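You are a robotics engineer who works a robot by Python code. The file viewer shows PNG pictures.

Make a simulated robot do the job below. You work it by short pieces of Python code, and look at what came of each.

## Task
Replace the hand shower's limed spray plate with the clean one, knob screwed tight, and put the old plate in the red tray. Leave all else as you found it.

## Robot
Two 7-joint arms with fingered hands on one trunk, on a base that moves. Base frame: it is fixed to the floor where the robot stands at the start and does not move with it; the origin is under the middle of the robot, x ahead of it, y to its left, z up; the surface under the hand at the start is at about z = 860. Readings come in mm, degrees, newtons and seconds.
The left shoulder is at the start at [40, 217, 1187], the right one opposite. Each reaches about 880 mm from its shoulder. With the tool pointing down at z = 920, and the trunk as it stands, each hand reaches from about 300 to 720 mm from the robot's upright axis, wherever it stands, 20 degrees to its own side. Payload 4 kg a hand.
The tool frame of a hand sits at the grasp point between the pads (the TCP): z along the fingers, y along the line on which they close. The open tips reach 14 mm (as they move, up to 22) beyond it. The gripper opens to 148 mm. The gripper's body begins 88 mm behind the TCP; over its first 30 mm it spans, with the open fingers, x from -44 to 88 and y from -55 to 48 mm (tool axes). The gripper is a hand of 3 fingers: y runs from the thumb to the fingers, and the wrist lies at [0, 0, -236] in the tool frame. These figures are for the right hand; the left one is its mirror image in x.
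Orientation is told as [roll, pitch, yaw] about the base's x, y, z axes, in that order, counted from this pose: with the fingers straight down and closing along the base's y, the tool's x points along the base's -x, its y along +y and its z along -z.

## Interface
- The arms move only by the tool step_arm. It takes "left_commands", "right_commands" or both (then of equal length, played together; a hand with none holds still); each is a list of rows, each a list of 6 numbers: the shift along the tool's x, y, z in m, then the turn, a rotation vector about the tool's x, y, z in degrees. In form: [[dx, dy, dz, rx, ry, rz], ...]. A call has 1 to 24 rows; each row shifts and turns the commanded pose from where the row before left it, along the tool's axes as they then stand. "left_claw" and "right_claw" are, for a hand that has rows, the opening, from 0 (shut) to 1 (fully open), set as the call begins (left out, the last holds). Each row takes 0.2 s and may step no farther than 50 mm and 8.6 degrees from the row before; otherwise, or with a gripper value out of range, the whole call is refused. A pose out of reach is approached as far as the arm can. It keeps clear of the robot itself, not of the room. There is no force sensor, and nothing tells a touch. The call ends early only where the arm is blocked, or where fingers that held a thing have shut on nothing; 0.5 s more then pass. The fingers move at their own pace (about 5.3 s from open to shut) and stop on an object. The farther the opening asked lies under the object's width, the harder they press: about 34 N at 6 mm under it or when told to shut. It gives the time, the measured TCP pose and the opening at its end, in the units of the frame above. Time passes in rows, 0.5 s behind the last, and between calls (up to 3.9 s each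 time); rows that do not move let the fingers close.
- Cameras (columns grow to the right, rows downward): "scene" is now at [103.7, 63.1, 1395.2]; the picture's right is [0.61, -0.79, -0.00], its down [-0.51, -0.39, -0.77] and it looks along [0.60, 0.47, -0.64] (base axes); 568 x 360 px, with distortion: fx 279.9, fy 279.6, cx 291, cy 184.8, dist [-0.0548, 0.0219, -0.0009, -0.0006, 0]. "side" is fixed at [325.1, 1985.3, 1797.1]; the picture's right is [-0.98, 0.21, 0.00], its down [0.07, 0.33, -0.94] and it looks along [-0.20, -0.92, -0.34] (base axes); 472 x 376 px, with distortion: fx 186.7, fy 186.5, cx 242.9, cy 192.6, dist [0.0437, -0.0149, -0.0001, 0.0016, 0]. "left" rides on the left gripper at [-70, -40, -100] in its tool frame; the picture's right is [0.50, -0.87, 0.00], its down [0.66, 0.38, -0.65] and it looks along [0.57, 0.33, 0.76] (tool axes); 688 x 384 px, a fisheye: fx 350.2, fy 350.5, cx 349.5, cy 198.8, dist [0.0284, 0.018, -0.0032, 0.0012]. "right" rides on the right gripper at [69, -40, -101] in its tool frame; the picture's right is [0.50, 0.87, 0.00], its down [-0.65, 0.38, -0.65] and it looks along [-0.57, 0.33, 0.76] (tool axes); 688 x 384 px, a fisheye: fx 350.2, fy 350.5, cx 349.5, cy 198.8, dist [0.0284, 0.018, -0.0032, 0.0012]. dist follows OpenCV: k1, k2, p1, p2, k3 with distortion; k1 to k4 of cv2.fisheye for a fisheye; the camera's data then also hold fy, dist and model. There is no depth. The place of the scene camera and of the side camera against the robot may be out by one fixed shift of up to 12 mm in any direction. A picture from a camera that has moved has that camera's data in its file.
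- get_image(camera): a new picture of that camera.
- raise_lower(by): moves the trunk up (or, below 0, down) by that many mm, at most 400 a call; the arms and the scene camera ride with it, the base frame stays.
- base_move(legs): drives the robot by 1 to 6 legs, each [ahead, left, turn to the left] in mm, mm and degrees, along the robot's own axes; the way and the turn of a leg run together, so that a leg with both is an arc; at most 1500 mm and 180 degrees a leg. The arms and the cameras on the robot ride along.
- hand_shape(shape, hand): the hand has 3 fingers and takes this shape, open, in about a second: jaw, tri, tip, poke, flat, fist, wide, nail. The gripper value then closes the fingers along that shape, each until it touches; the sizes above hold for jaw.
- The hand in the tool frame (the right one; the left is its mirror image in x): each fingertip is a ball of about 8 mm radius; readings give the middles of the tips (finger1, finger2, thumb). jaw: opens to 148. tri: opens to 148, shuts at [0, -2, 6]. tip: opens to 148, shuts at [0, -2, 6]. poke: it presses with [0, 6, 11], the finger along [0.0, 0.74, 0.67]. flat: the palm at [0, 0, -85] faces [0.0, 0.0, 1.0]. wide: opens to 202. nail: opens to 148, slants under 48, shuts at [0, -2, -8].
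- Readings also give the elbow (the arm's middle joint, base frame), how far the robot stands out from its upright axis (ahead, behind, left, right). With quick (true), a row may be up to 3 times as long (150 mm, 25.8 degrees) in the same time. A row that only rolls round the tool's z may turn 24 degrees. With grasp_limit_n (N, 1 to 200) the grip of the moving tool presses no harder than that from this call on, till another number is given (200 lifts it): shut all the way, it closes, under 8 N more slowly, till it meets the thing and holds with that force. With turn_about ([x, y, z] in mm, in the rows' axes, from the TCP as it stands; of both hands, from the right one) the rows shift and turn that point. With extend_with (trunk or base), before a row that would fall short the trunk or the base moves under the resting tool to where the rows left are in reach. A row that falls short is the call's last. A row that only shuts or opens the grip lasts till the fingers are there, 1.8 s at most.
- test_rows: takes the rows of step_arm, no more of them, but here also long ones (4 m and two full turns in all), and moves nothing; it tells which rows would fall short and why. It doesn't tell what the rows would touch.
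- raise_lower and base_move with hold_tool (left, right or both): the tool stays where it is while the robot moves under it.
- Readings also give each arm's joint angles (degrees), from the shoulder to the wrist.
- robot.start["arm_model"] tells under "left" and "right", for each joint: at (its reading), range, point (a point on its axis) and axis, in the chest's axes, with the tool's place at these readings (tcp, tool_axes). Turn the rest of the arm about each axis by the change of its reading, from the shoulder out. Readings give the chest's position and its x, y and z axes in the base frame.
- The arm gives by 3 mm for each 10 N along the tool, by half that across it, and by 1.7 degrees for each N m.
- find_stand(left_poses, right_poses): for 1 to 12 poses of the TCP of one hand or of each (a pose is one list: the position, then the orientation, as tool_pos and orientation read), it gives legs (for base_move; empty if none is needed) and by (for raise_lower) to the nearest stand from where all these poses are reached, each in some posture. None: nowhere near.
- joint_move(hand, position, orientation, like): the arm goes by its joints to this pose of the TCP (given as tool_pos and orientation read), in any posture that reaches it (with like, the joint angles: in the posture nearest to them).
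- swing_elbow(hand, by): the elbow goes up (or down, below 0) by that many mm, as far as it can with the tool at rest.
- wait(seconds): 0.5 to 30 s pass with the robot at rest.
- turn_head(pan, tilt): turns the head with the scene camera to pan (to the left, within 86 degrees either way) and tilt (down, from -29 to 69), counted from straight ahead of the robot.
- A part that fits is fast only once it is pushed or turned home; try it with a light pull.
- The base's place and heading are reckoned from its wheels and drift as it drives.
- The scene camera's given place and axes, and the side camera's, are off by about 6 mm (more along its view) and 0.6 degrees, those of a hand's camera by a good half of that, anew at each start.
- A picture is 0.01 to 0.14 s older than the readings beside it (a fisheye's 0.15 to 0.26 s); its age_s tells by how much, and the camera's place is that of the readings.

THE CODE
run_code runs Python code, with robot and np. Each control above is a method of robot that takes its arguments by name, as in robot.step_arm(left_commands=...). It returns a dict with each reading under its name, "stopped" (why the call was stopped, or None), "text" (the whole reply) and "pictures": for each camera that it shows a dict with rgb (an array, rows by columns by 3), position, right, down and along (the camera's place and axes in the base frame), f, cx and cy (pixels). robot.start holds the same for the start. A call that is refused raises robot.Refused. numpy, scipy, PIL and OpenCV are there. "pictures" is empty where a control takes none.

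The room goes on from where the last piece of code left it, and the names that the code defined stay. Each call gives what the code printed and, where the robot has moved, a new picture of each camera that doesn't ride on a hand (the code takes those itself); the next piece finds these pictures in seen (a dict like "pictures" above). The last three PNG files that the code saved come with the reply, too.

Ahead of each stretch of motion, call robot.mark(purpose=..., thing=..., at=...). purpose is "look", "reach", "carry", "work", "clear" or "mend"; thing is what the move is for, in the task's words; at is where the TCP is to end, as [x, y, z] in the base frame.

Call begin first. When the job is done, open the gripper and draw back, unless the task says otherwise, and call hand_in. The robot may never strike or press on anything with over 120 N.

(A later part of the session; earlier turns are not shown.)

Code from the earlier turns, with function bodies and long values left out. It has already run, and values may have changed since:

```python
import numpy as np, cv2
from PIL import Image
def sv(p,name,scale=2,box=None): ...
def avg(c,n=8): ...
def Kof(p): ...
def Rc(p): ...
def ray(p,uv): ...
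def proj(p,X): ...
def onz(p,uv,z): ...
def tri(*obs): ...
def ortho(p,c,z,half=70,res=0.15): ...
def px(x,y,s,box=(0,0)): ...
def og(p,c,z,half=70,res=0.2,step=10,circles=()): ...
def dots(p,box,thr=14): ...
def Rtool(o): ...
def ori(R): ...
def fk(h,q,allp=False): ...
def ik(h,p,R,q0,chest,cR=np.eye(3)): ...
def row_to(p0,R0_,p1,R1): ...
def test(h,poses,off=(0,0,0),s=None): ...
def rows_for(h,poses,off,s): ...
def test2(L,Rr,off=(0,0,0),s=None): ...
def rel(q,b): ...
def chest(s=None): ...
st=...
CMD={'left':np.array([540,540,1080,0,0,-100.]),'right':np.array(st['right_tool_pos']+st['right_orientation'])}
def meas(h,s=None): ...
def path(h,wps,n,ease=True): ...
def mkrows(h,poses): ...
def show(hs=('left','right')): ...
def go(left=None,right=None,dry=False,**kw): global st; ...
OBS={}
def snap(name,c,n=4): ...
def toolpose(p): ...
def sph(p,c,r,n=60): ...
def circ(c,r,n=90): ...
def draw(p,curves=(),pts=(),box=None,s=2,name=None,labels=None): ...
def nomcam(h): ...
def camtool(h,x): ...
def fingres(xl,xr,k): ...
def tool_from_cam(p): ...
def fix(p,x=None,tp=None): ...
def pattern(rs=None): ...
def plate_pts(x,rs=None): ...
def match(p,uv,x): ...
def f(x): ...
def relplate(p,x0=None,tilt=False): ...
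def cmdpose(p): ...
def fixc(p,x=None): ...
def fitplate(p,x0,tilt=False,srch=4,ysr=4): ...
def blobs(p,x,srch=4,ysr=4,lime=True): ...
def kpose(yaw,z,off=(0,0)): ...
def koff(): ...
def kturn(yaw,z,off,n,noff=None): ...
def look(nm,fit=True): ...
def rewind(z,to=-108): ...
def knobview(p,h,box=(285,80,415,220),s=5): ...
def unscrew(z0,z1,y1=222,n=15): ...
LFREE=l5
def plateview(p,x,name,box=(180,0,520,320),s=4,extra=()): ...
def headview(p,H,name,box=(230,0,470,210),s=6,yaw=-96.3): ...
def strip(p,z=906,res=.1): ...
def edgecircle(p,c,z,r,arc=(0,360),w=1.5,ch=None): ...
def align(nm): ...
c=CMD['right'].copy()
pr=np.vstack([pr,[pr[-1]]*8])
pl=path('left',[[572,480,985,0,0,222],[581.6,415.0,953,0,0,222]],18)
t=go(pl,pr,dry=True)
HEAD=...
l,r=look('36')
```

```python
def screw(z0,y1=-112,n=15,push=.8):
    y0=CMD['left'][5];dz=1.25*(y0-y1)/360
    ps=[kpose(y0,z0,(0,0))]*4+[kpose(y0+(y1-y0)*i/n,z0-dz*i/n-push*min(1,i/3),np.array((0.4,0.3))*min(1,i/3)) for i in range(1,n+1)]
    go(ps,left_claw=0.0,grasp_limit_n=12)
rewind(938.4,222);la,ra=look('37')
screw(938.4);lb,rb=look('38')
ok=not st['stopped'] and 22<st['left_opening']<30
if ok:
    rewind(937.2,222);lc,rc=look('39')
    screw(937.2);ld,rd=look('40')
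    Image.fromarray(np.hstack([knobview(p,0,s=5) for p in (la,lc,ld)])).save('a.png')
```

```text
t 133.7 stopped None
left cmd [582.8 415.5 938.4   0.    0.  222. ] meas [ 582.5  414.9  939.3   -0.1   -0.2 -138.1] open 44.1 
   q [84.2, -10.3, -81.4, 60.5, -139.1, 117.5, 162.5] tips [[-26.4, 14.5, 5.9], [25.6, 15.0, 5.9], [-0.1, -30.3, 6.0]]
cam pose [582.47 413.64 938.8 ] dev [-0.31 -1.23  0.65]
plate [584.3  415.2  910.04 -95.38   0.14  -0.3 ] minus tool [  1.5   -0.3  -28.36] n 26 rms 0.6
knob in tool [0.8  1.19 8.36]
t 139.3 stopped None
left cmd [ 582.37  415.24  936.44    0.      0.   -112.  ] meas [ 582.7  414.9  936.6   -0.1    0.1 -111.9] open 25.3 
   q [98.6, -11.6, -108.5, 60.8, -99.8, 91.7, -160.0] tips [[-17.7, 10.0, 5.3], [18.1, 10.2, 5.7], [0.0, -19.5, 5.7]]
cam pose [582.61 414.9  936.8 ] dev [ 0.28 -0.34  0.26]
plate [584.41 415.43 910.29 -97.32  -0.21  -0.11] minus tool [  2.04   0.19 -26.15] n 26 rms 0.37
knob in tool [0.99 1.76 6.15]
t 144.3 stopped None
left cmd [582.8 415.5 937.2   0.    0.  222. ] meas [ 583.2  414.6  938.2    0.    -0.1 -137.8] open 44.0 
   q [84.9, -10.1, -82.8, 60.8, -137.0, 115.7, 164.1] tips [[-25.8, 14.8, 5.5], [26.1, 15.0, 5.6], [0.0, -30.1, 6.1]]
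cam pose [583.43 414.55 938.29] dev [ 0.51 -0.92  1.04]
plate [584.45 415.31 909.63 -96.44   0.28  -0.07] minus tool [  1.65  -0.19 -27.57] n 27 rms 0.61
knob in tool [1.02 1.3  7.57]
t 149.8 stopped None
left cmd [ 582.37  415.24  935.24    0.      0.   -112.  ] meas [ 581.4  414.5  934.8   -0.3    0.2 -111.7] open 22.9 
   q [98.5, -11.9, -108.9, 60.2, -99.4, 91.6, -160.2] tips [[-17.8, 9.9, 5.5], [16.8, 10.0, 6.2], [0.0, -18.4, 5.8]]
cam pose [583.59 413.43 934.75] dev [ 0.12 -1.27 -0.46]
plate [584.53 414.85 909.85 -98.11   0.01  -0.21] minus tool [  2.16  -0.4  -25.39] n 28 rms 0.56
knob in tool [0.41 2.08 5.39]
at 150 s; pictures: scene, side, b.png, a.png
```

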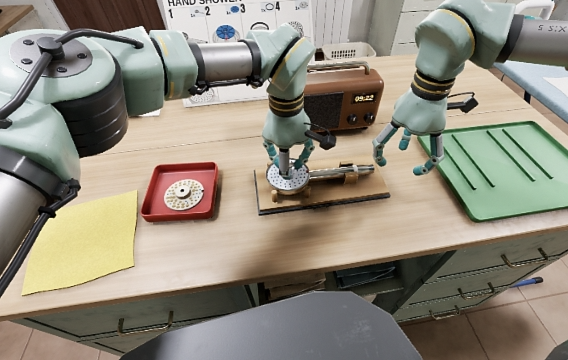

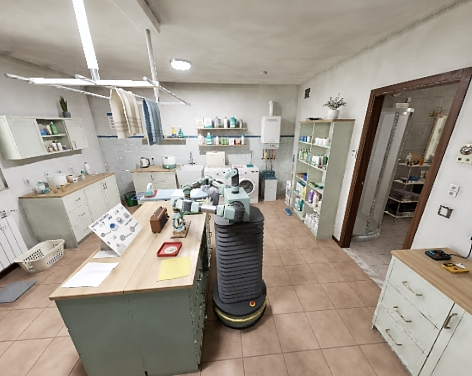

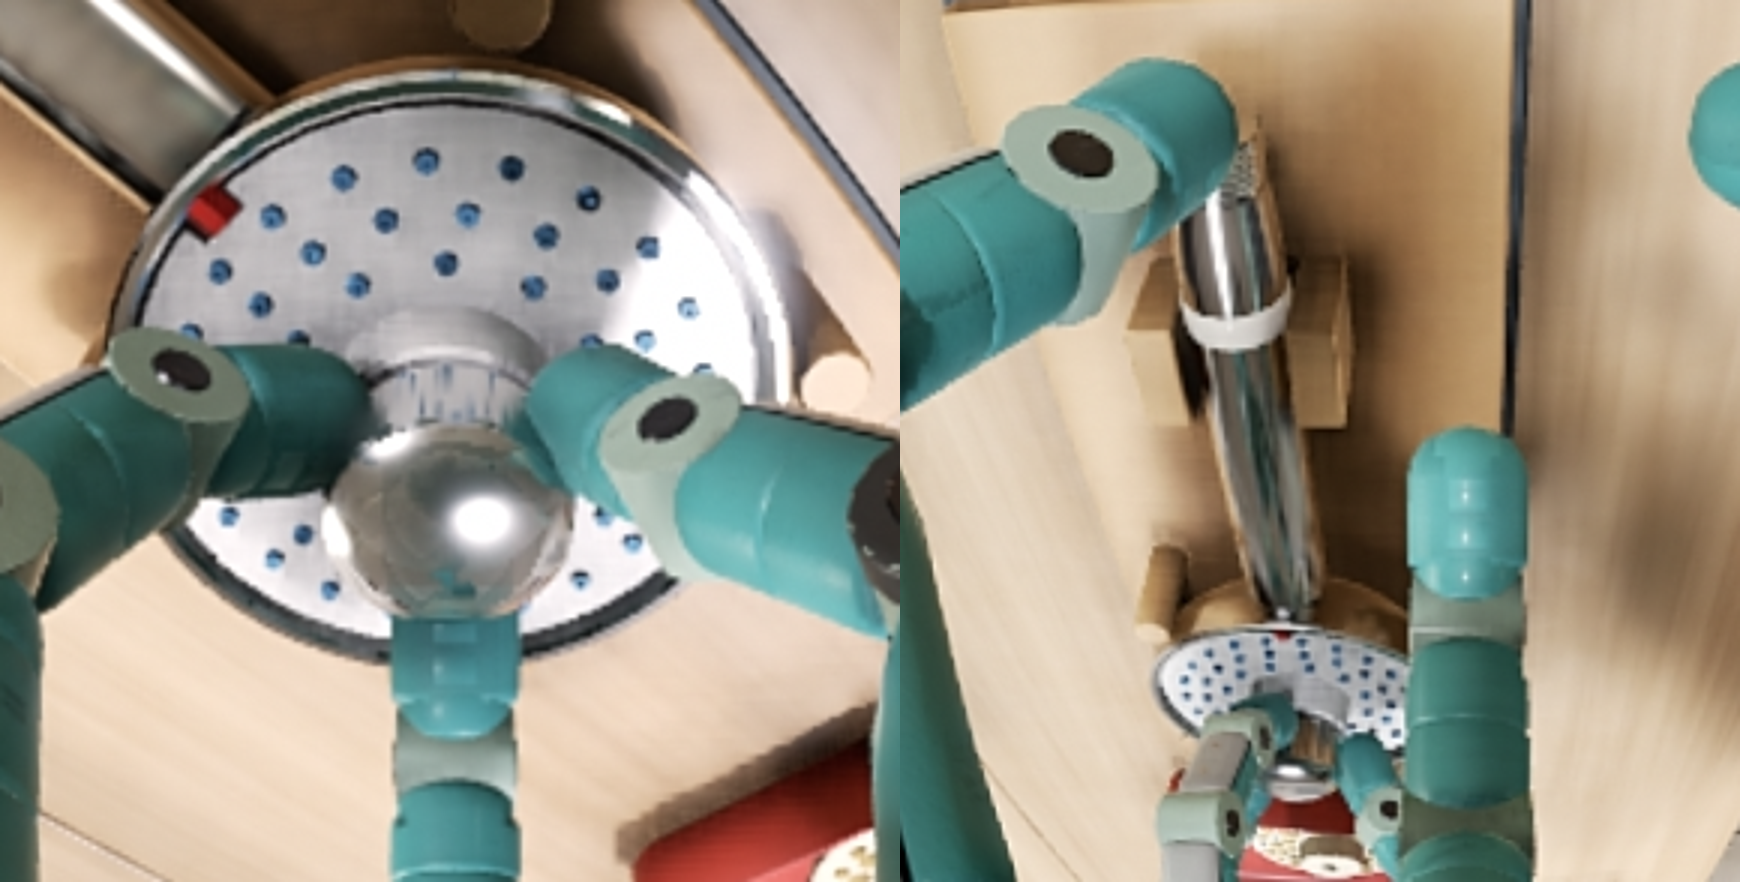

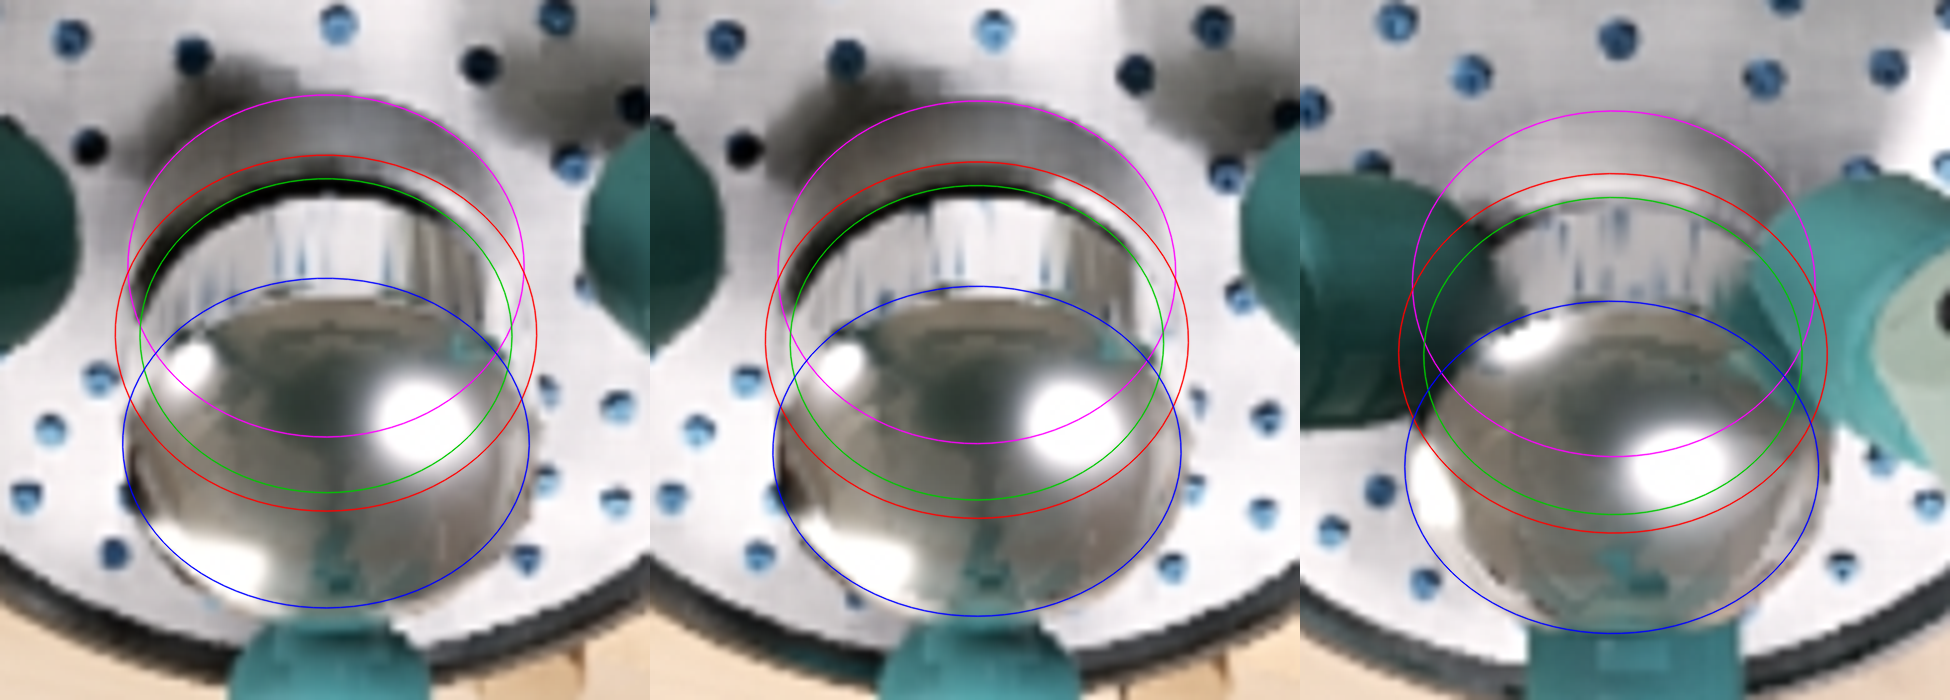

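```python
def twist(s=None):
    T=np.array((s or st)['left_fingertips'])[:,:2];c=T.mean(0);a=np.degrees(np.arctan2(T[:,1]-c[1],T[:,0]-c[0]))
    return round(float(((a-[150,30,-90]+180)%360-180).mean()),1),c
print([(n,twist(OBS[n]['st'])) for n in ('L4','L5','L6','L7','L8','L11','L40')])
KXY=np.array([583.1,415.1])
rewind(935.6,222);la,ra=look('41')
screw(935.6,y1=-18,n=11);print(twist())
if abs(twist()[0])<5:
    go(kturn(-65,CMD['left'][2]-.15,(0.4,0.3),3));print(twist())
if abs(twist()[0])<5:
    go(kturn(-112,CMD['left'][2]-.15,(0.4,0.3),3));print(twist())
lb,rb=look('42')
Image.fromarray(np.hstack([knobview(p,0,s=5) for p in (la,ld,lb)])).save('a.png')
```

```text
[('L4', (0.6, array([-0.43,  0.47]))), ('L5', (21.5, array([-4.9,  1.6]))), ('L6', (6.8, array([-1.4,  1.1]))), ('L7', (12.9, array([-2.37,  0.87]))), ('L8', (42.6, array([-7.23,  2.17]))), ('L11', (0.5, array([-1.1,  0. ]))), ('L40', (0.6, array([-0.33,  0.5 ])))]
t 154.8 stopped None
left cmd [583.1 415.1 935.6   0.    0.  222. ] meas [ 583.9  414.7  935.1   -0.2   -0.1 -137.9] open 42.5 
   q [85.7, -10.3, -84.2, 60.2, -134.7, 114.5, 164.4] tips [[-26.4, 15.5, 5.6], [26.6, 15.1, 6.5], [-0.1, -29.9, 5.8]]
cam pose [584.74 414.37 936.16] dev [ 1.22 -0.57  0.03]
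plate [583.96 413.48 910.69 -96.56  -0.16   0.06] minus tool [  0.86  -1.62 -24.91] n 27 rms 0.43
knob in tool [-0.39  1.75  4.91]
t 159.3 stopped None
left cmd [583.39 414.69 933.97   0.     0.   -18.  ] meas [582.6 413.9 935.1   0.1   0.  -18. ] open 25.2 
   q [96.2, -11.2, -104.7, 60.3, -105.4, 95.0, -66.9] tips [[-16.8, 10.9, 5.3], [17.2, 9.3, 5.3], [0.5, -18.7, 6.4]]
(-1.1, array([0.3, 0.5]))
t 160.6 stopped None
left cmd [583.   414.61 933.82   0.     0.   -65.  ] meas [582.4 414.1 935.1  -0.1   0.4 -65.2] open 24.4 
   q [97.6, -11.7, -107.4, 59.9, -101.5, 93.0, -114.1] tips [[-17.5, 10.1, 5.6], [17.5, 9.6, 5.4], [0.5, -18.7, 6.4]]
(0.1, array([0.17, 0.33]))
t 161.8 stopped None
left cmd [ 582.67  414.84  933.67    0.      0.   -112.  ] meas [ 582.7  414.3  934.6   -0.2    0.1 -112. ] open 24.3 
   q [98.6, -12.0, -109.4, 60.0, -98.7, 91.1, -160.5] tips [[-18.2, 9.9, 4.6], [17.5, 9.6, 5.4], [0.5, -18.7, 6.4]]
(0.6, array([-0.07,  0.27]))
cam pose [582.77 414.5  933.6 ] dev [ 0.06 -0.44  0.43]
plate [584.2  415.09 909.9  -98.74  -0.07  -0.17] minus tool [  1.53   0.25 -23.76] n 27 rms 0.39
knob in tool [0.8  1.26 3.76]
at 162 s; pictures: scene, side, b.png, a.png
```

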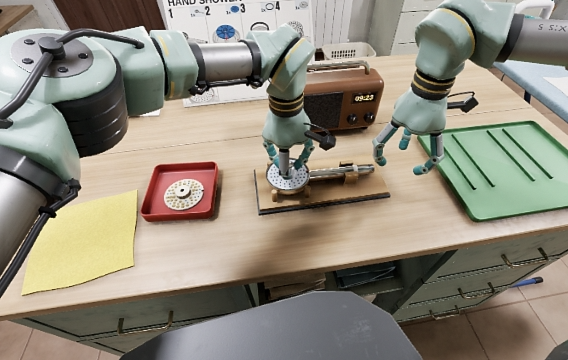

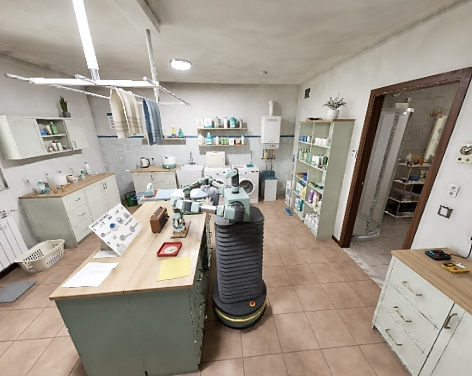

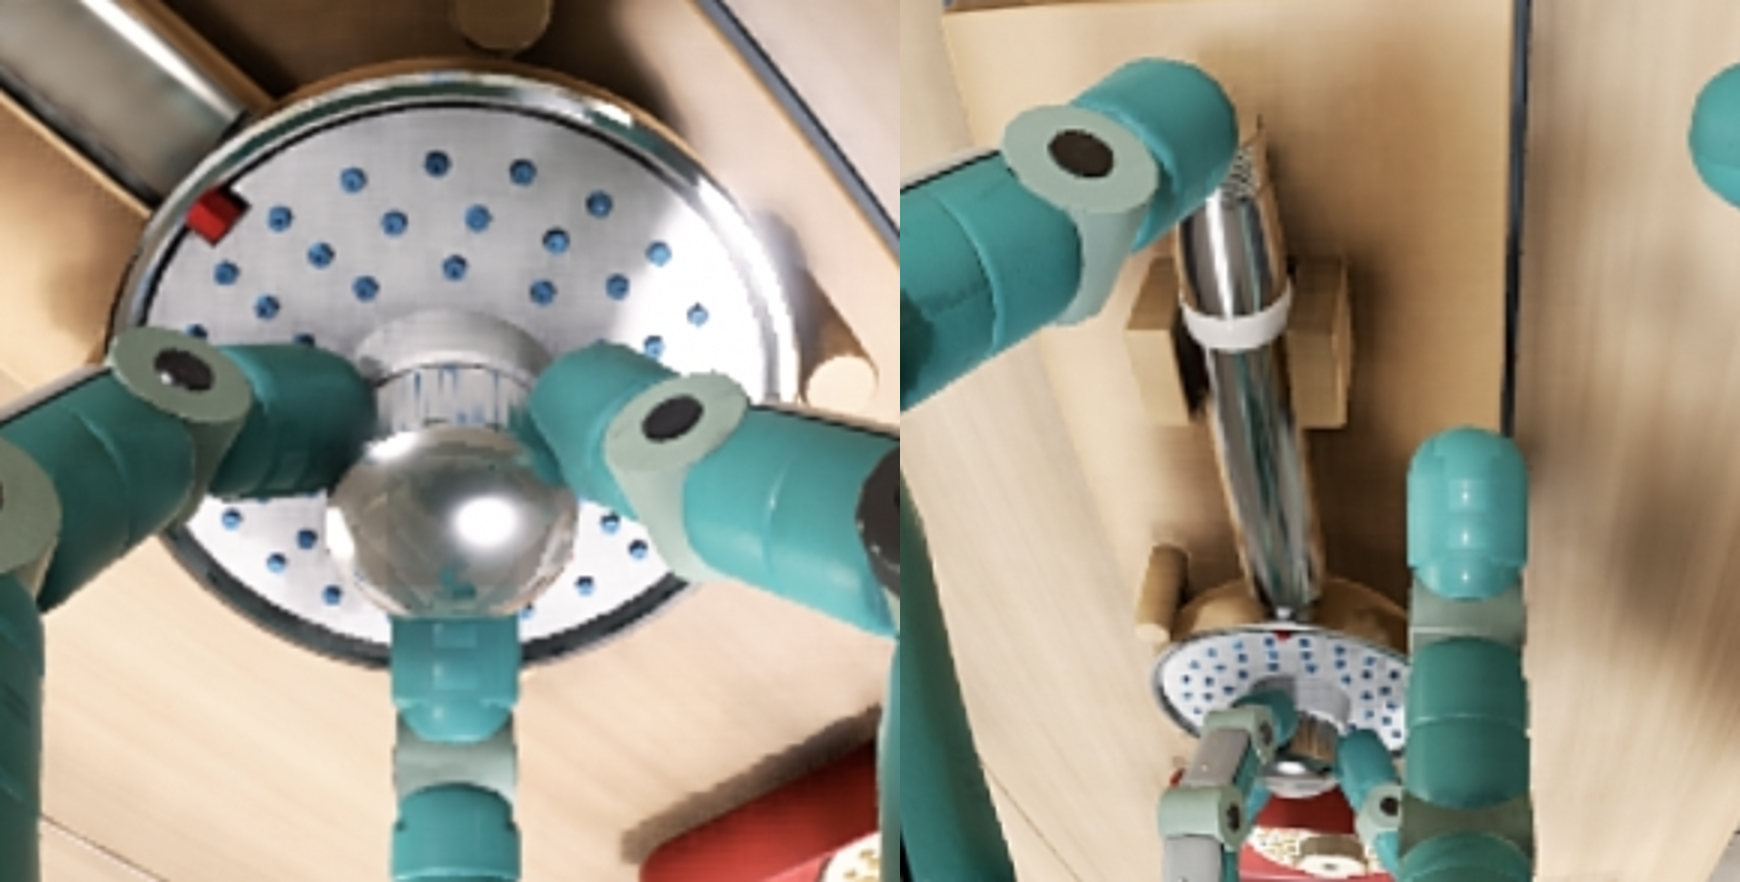

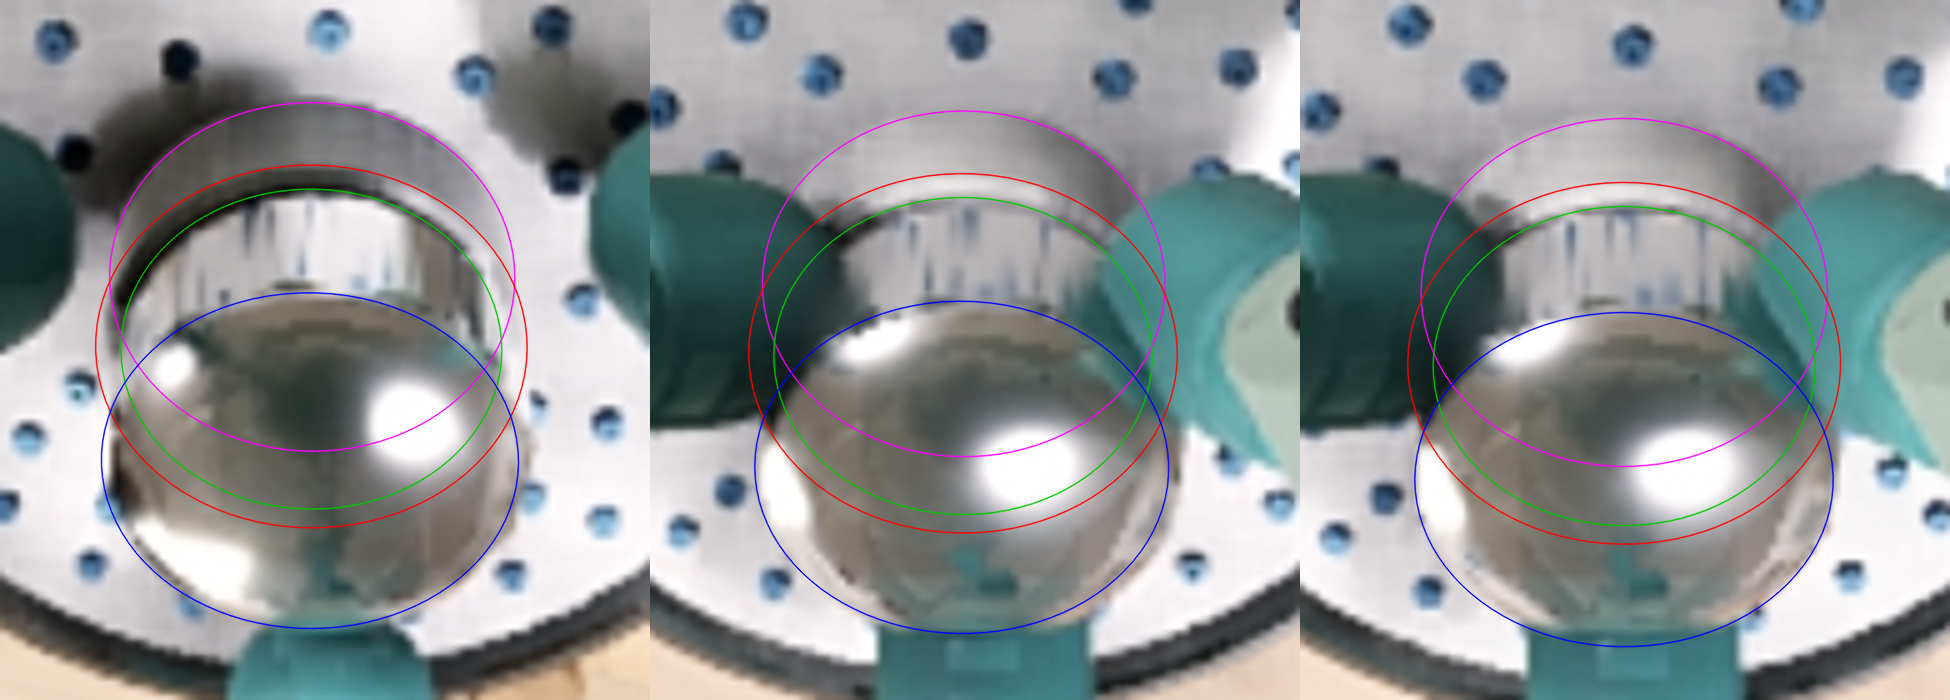

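```python
KXY=np.array([583.3,414.7])
rewind(934.8,210);la,ra=look('43')
screw(934.8,y1=150,n=4,push=.6);print(twist())
while abs(twist()[0])<3.5 and CMD['left'][5]>70:
    go(kturn(CMD['left'][5]-40,CMD['left'][2]-.14,(0.4,0.3),3));print(twist())
lb,rb=look('44')
Image.fromarray(np.hstack([knobview(p,0,s=6) for p in (la,lb)])).save('a.png')
```

```text
t 165.8 stopped None
left cmd [583.3 414.7 934.8   0.    0.  210. ] meas [ 582.9  415.1  933.4    0.1   -0.2 -150. ] open 45.2 
   q [86.1, -10.1, -85.8, 60.5, -132.6, 112.5, 153.7] tips [[-25.4, 15.2, 5.8], [25.5, 14.3, 6.9], [0.0, -31.0, 5.6]]
cam pose [584.42 414.51 934.64] dev [ 0.36  0.11 -0.78]
plate [584.88 413.83 910.92 -96.57   0.05   0.31] minus tool [  1.58  -0.87 -23.88] n 27 rms 0.48
knob in tool [1.02 1.61 3.88]
t 169.1 stopped None
left cmd [583.1  415.16 933.99   0.     0.   150.  ] meas [582.5 415.1 933.1   0.1  -0.2 150.2] open 26.7 
   q [89.9, -10.0, -92.9, 60.6, -122.1, 105.7, 97.5] tips [[-16.6, 9.9, 4.9], [16.8, 9.8, 5.0], [0.1, -18.9, 4.7]]
(-0.1, array([0.1 , 0.27]))
t 170.3 stopped None
left cmd [583.45 415.18 933.85   0.     0.   110.  ] meas [582.7 414.9 933.2   0.1  -0.1 110.4] open 26.8 
   q [91.9, -10.3, -96.1, 60.2, -117.3, 102.9, 58.6] tips [[-17.4, 11.8, 5.4], [16.8, 9.8, 5.0], [0.1, -18.9, 4.7]]
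(-1.3, array([-0.17,  0.9 ]))
t 171.5 stopped None
left cmd [583.72 414.97 933.71   0.     0.    70.  ] meas [583.1 415.2 933.2   0.3  -0.2  70.5] open 26.4 
   q [93.9, -10.8, -99.8, 59.8, -112.2, 99.8, 19.7] tips [[-16.6, 12.1, 5.5], [17.4, 8.3, 5.7], [0.1, -18.9, 4.7]]
(-3.5, array([0.3, 0.5]))
cam pose [583.53 413.82 933.05] dev [-0.4  -0.47 -0.58]
plate [582.43 414.02 909.98 -99.88  -0.53   0.04] minus tool [ -1.29  -0.95 -23.73] n 27 rms 0.33
knob in tool [1.16 0.94 3.73]
at 171 s; pictures: scene, side, b.png, a.png
```

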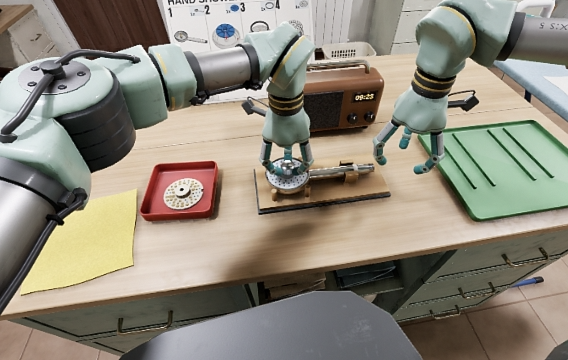

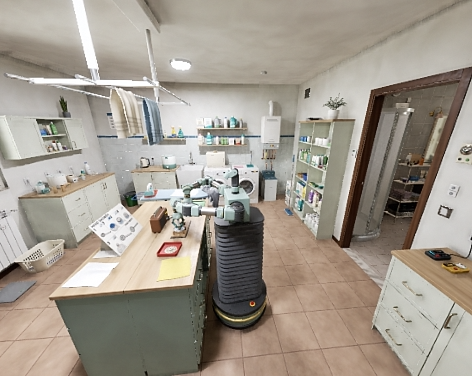

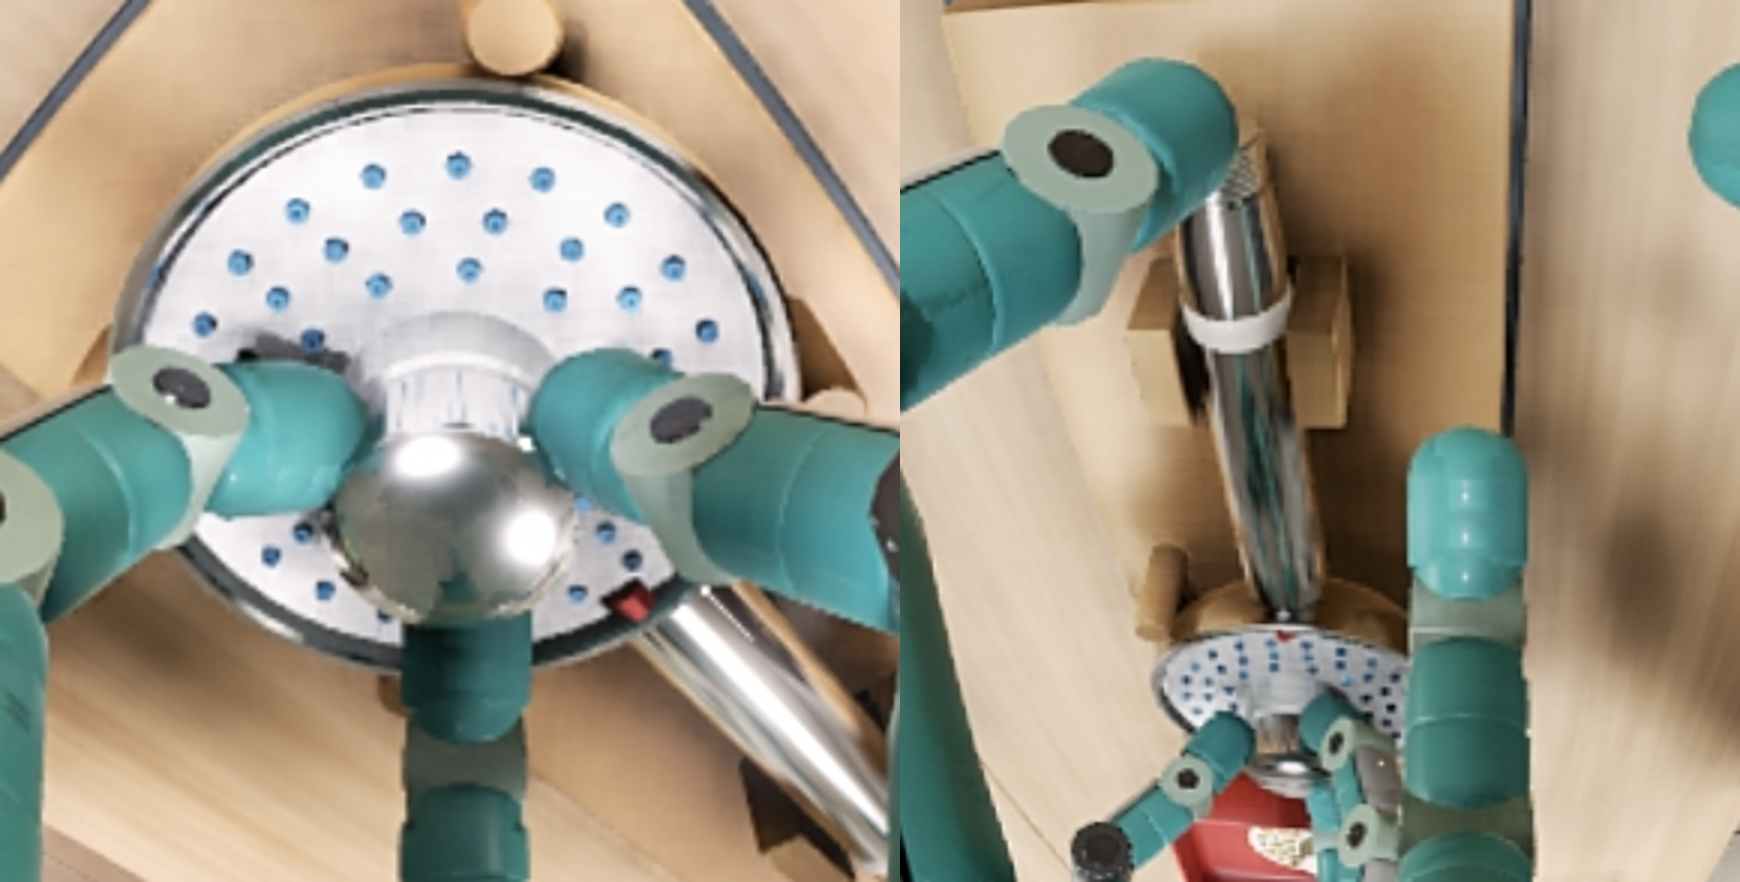

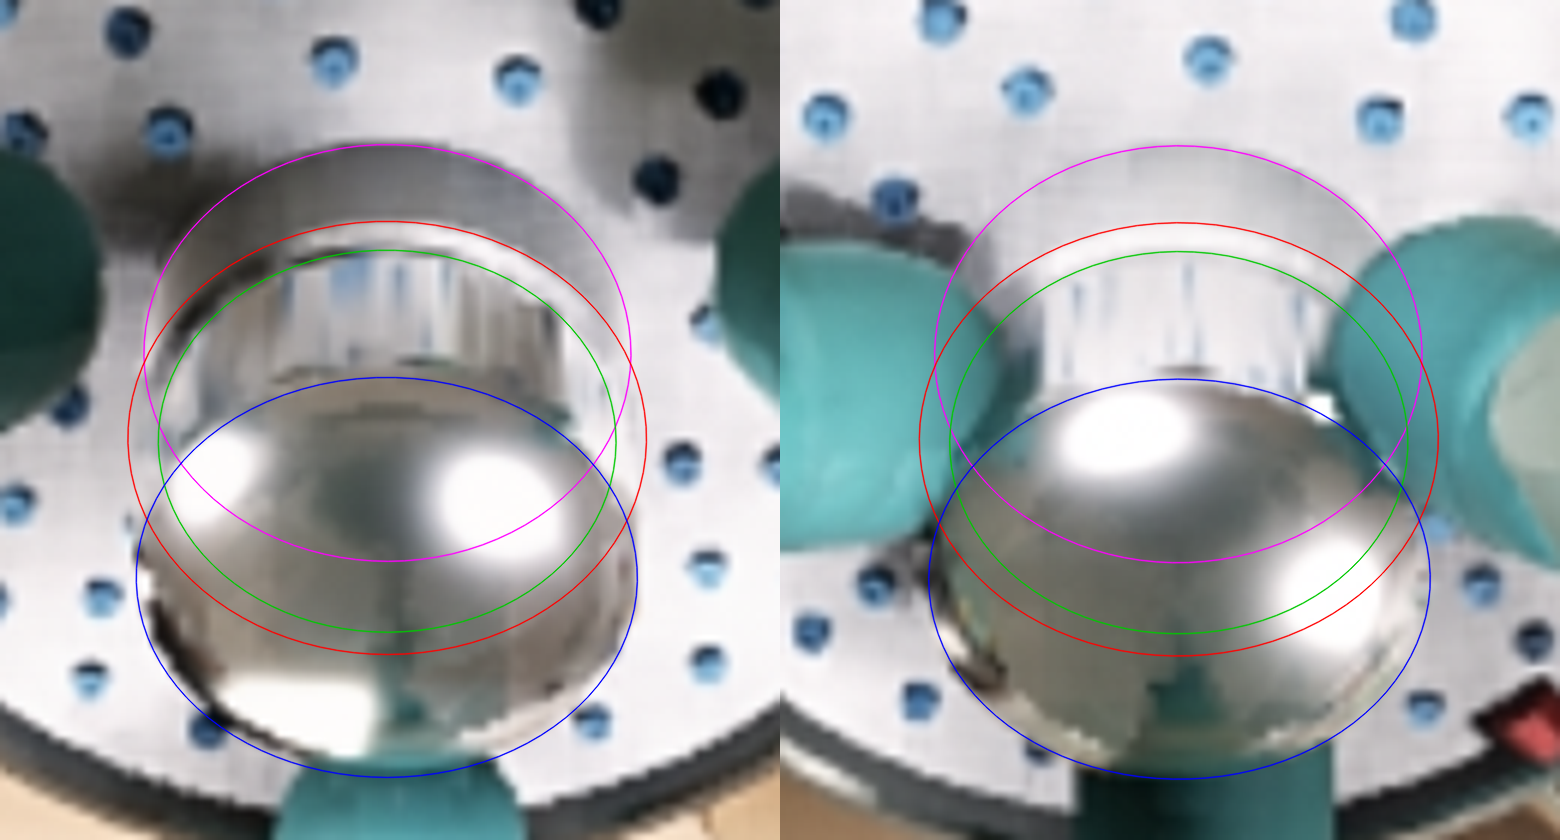

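```python
def tstep(dy,**kw):
    tw,c=twist()
    go(kturn(CMD['left'][5]-dy,CMD['left'][2]-.05,np.array(c)*[.85,1]+[.2,0],3),**kw);print('twist',twist(),'lag',round((st['left_orientation'][2]-CMD['left'][5]+180)%360-180,2))
tstep(20,left_claw=0.0,grasp_limit_n=20)
if abs(twist()[0])<12: tstep(20)
lb,rb=look('45')
```

```text
t 172.7 stopped None
left cmd [583.98 414.73 933.66   0.     0.    50.  ] meas [583.2 414.6 933.1   0.1  -0.1  51. ] open 26.3 
   q [94.6, -10.8, -101.3, 60.0, -110.1, 98.2, 0.8] tips [[-15.1, 13.3, 5.1], [18.4, 8.7, 4.8], [-0.1, -19.6, 5.4]]
twist (-5.5, array([1.07, 0.8 ])) lag 1.0
t 174.0 stopped None
left cmd [584.66 414.56 933.61   0.     0.    30.  ] meas [584.4 414.3 935.1   0.6   0.   31. ] open 26.6 
   q [95.5, -11.4, -102.9, 59.1, -107.7, 97.3, -19.5] tips [[-17.4, 9.0, 4.7], [15.7, 13.3, 5.2], [-0.1, -19.6, 5.4]]
twist (4.3, array([-0.6,  0.9])) lag 1.0
cam pose [583.46 412.88 935.66] dev [-0.73 -0.97  1.77]
plate [ 583.3   414.73  909.37 -100.09   -0.33    0.13] minus tool [ -1.36   0.17 -24.24] n 28 rms 0.51
knob in tool [1.   0.9  4.24]
at 174 s; pictures: scene, side, b.png
```

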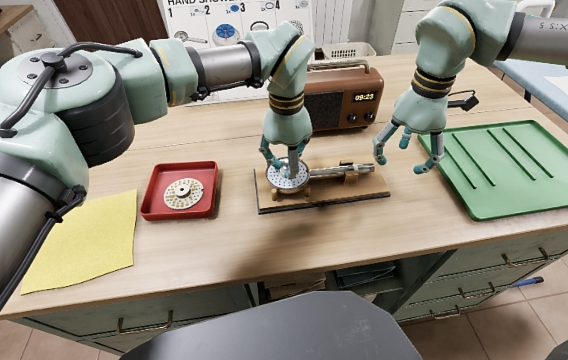

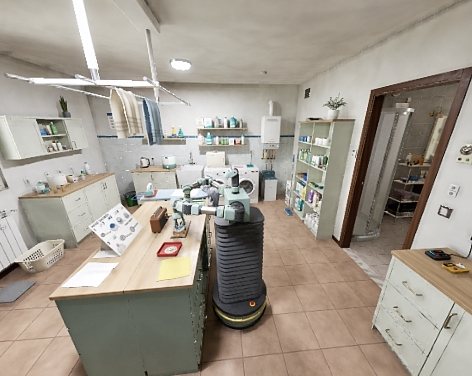

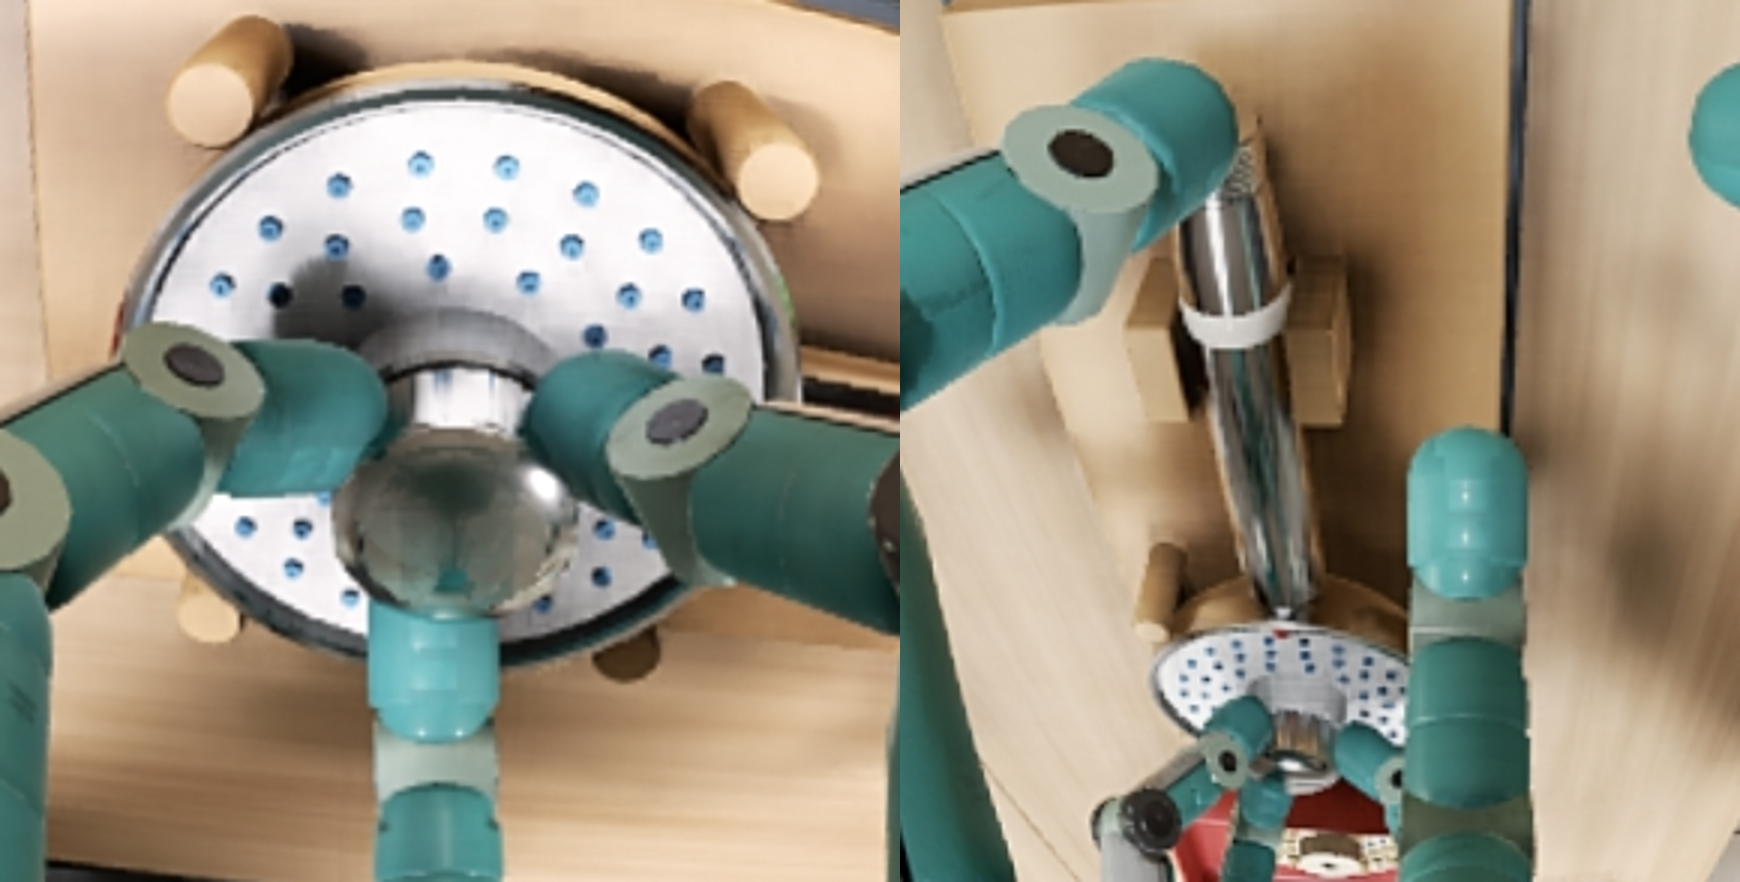

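```python
l46=snap('L46','left',8)
x=fitplate(l46,HEAD+[0,0,0,-3],True)
for n in ('L42','L43','L44','L45','L46'): print(n,ori(tool_from_cam(OBS[n])[1]),OBS[n]['cmd']['left'][3:],OBS[n]['st']['left_orientation'])
Image.fromarray(np.hstack([draw(OBS[n],box=(300,100,400,215),s=6) for n in ('L44','L45','L46')])).save('a.png')
Image.fromarray(np.hstack([draw(OBS[n],box=(240,280,340,370),s=6) for n in ('R43','R44','R45')])).save('b.png')
print(st['text'])
```

```text
plate [ 583.29  414.72  909.36 -100.08   -0.32    0.14] minus tool [ -1.36   0.16 -24.25] n 28 rms 0.51
L42 [  -0.25    0.06 -112.06] [   0.    0. -112.] [-0.2, 0.1, -112.0]
L43 [  -0.1    -0.24 -149.95] [  0.   0. 210.] [0.1, -0.2, -150.0]
L44 [ 0.26 -0.27 70.45] [ 0.  0. 70.] [0.3, -0.2, 70.5]
L45 [ 0.49  0.1  31.04] [ 0.  0. 30.] [0.6, 0.0, 31.0]
L46 [ 0.49  0.1  31.04] [ 0.  0. 30.] [0.6, 0.0, 31.0]
time: 174.0
left_tool_pos: [584.4, 414.3, 935.1]
left_orientation: [0.6, 0.0, 31.0]
left_opening: 26.6
left_shape: jaw
left_fingertips: [[-17.4, 9.0, 4.7], [15.7, 13.3, 5.2], [-0.1, -19.6, 5.4]]
left_joint angles: [95.5, -11.4, -102.9, 59.1, -107.7, 97.3, -19.5]
left_elbow: [453.2, 662.9, 1210.5]
right_tool_pos: [505.2, 199.2, 979.4]
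right_orientation: [0.1, 0.0, 54.1]
right_opening: 62.8
right_shape: jaw
right_fingertips: [[33.9, 19.7, 5.4], [-34.8, 19.3, 5.9], [0.0, -39.2, 6.7]]
right_joint angles: [108.3, 62.4, -108.0, 111.0, -115.1, 103.1, 50.6]
right_elbow: [289.7, 23.0, 1236.1]
left joints allow a turn about the tool's z of: [150.0, -210.0]
trunk travel left (down, up): [-357.0, 148.0]
robot x, y, heading: [66.7, 550.4, -0.4]
stands out: [630.0, 276.0, 279.0, 604.0]
chest position: [68.2, 544.7, 1183.0]
chest axes: [[1.0, -0.003, -0.0035], [0.003, 1.0, 0.0024], [0.0035, -0.0024, 1.0]]
head pan, tilt: [-15.0, 49.9]
at 174 s; pictures: a.png, b.png
```

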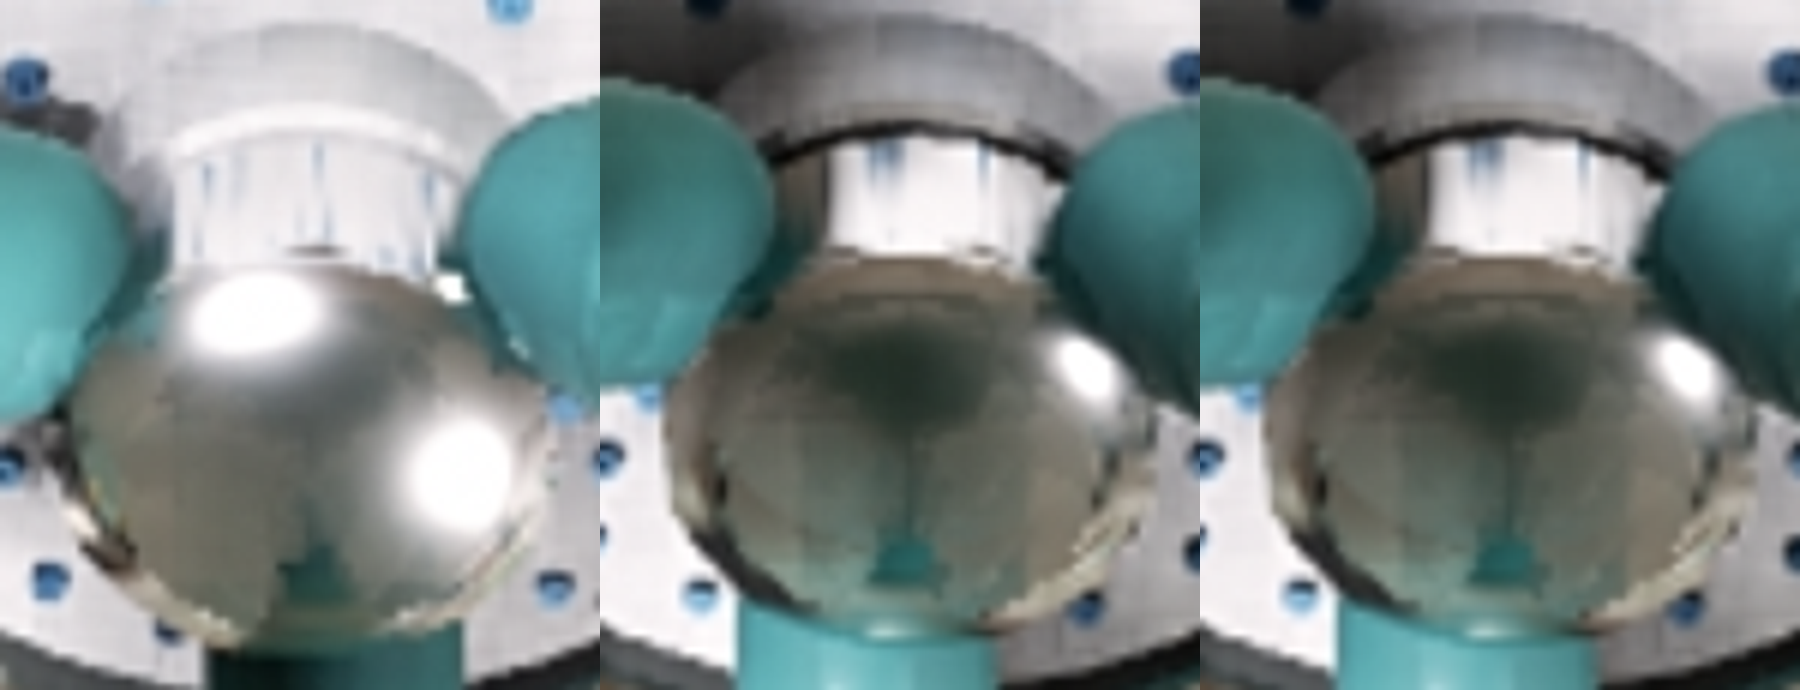

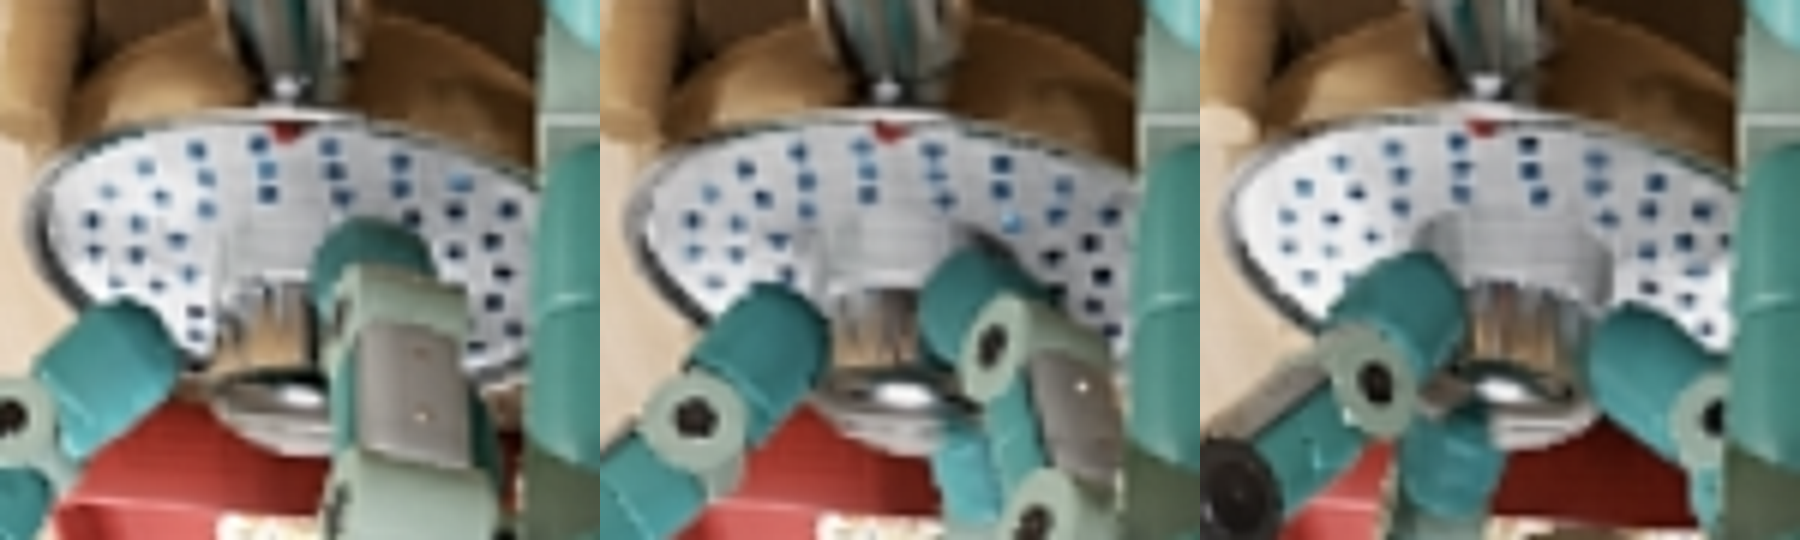

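```python
tstep(20,left_claw=0.0,grasp_limit_n=25)
lb,rb=look('47')
Image.fromarray(np.hstack([draw(OBS[n],box=(300,100,400,215),s=7) for n in ('L46','L47')])).save('a.png')
```

```text
t 175.3 stopped None
left cmd [583.15 413.76 933.56   0.     0.    10.  ] meas [585.2 414.8 934.3   0.    0.   11. ] open 26.7 
   q [96.2, -11.1, -104.0, 60.1, -106.0, 95.7, -38.4] tips [[-14.5, 11.1, 4.1], [19.3, 7.7, 4.7], [-0.1, -19.5, 5.1]]
twist (-5.3, array([ 1.57, -0.23])) lag 1.0
cam pose [584.67 413.61 935.05] dev [1.78 0.45 1.11]
plate [580.96 413.95 909.23 -99.98  -0.36   0.06] minus tool [ -2.19   0.19 -24.33] n 28 rms 0.46
knob in tool [2.08 0.69 4.33]
at 175 s; pictures: scene, side, b.png, a.png
```

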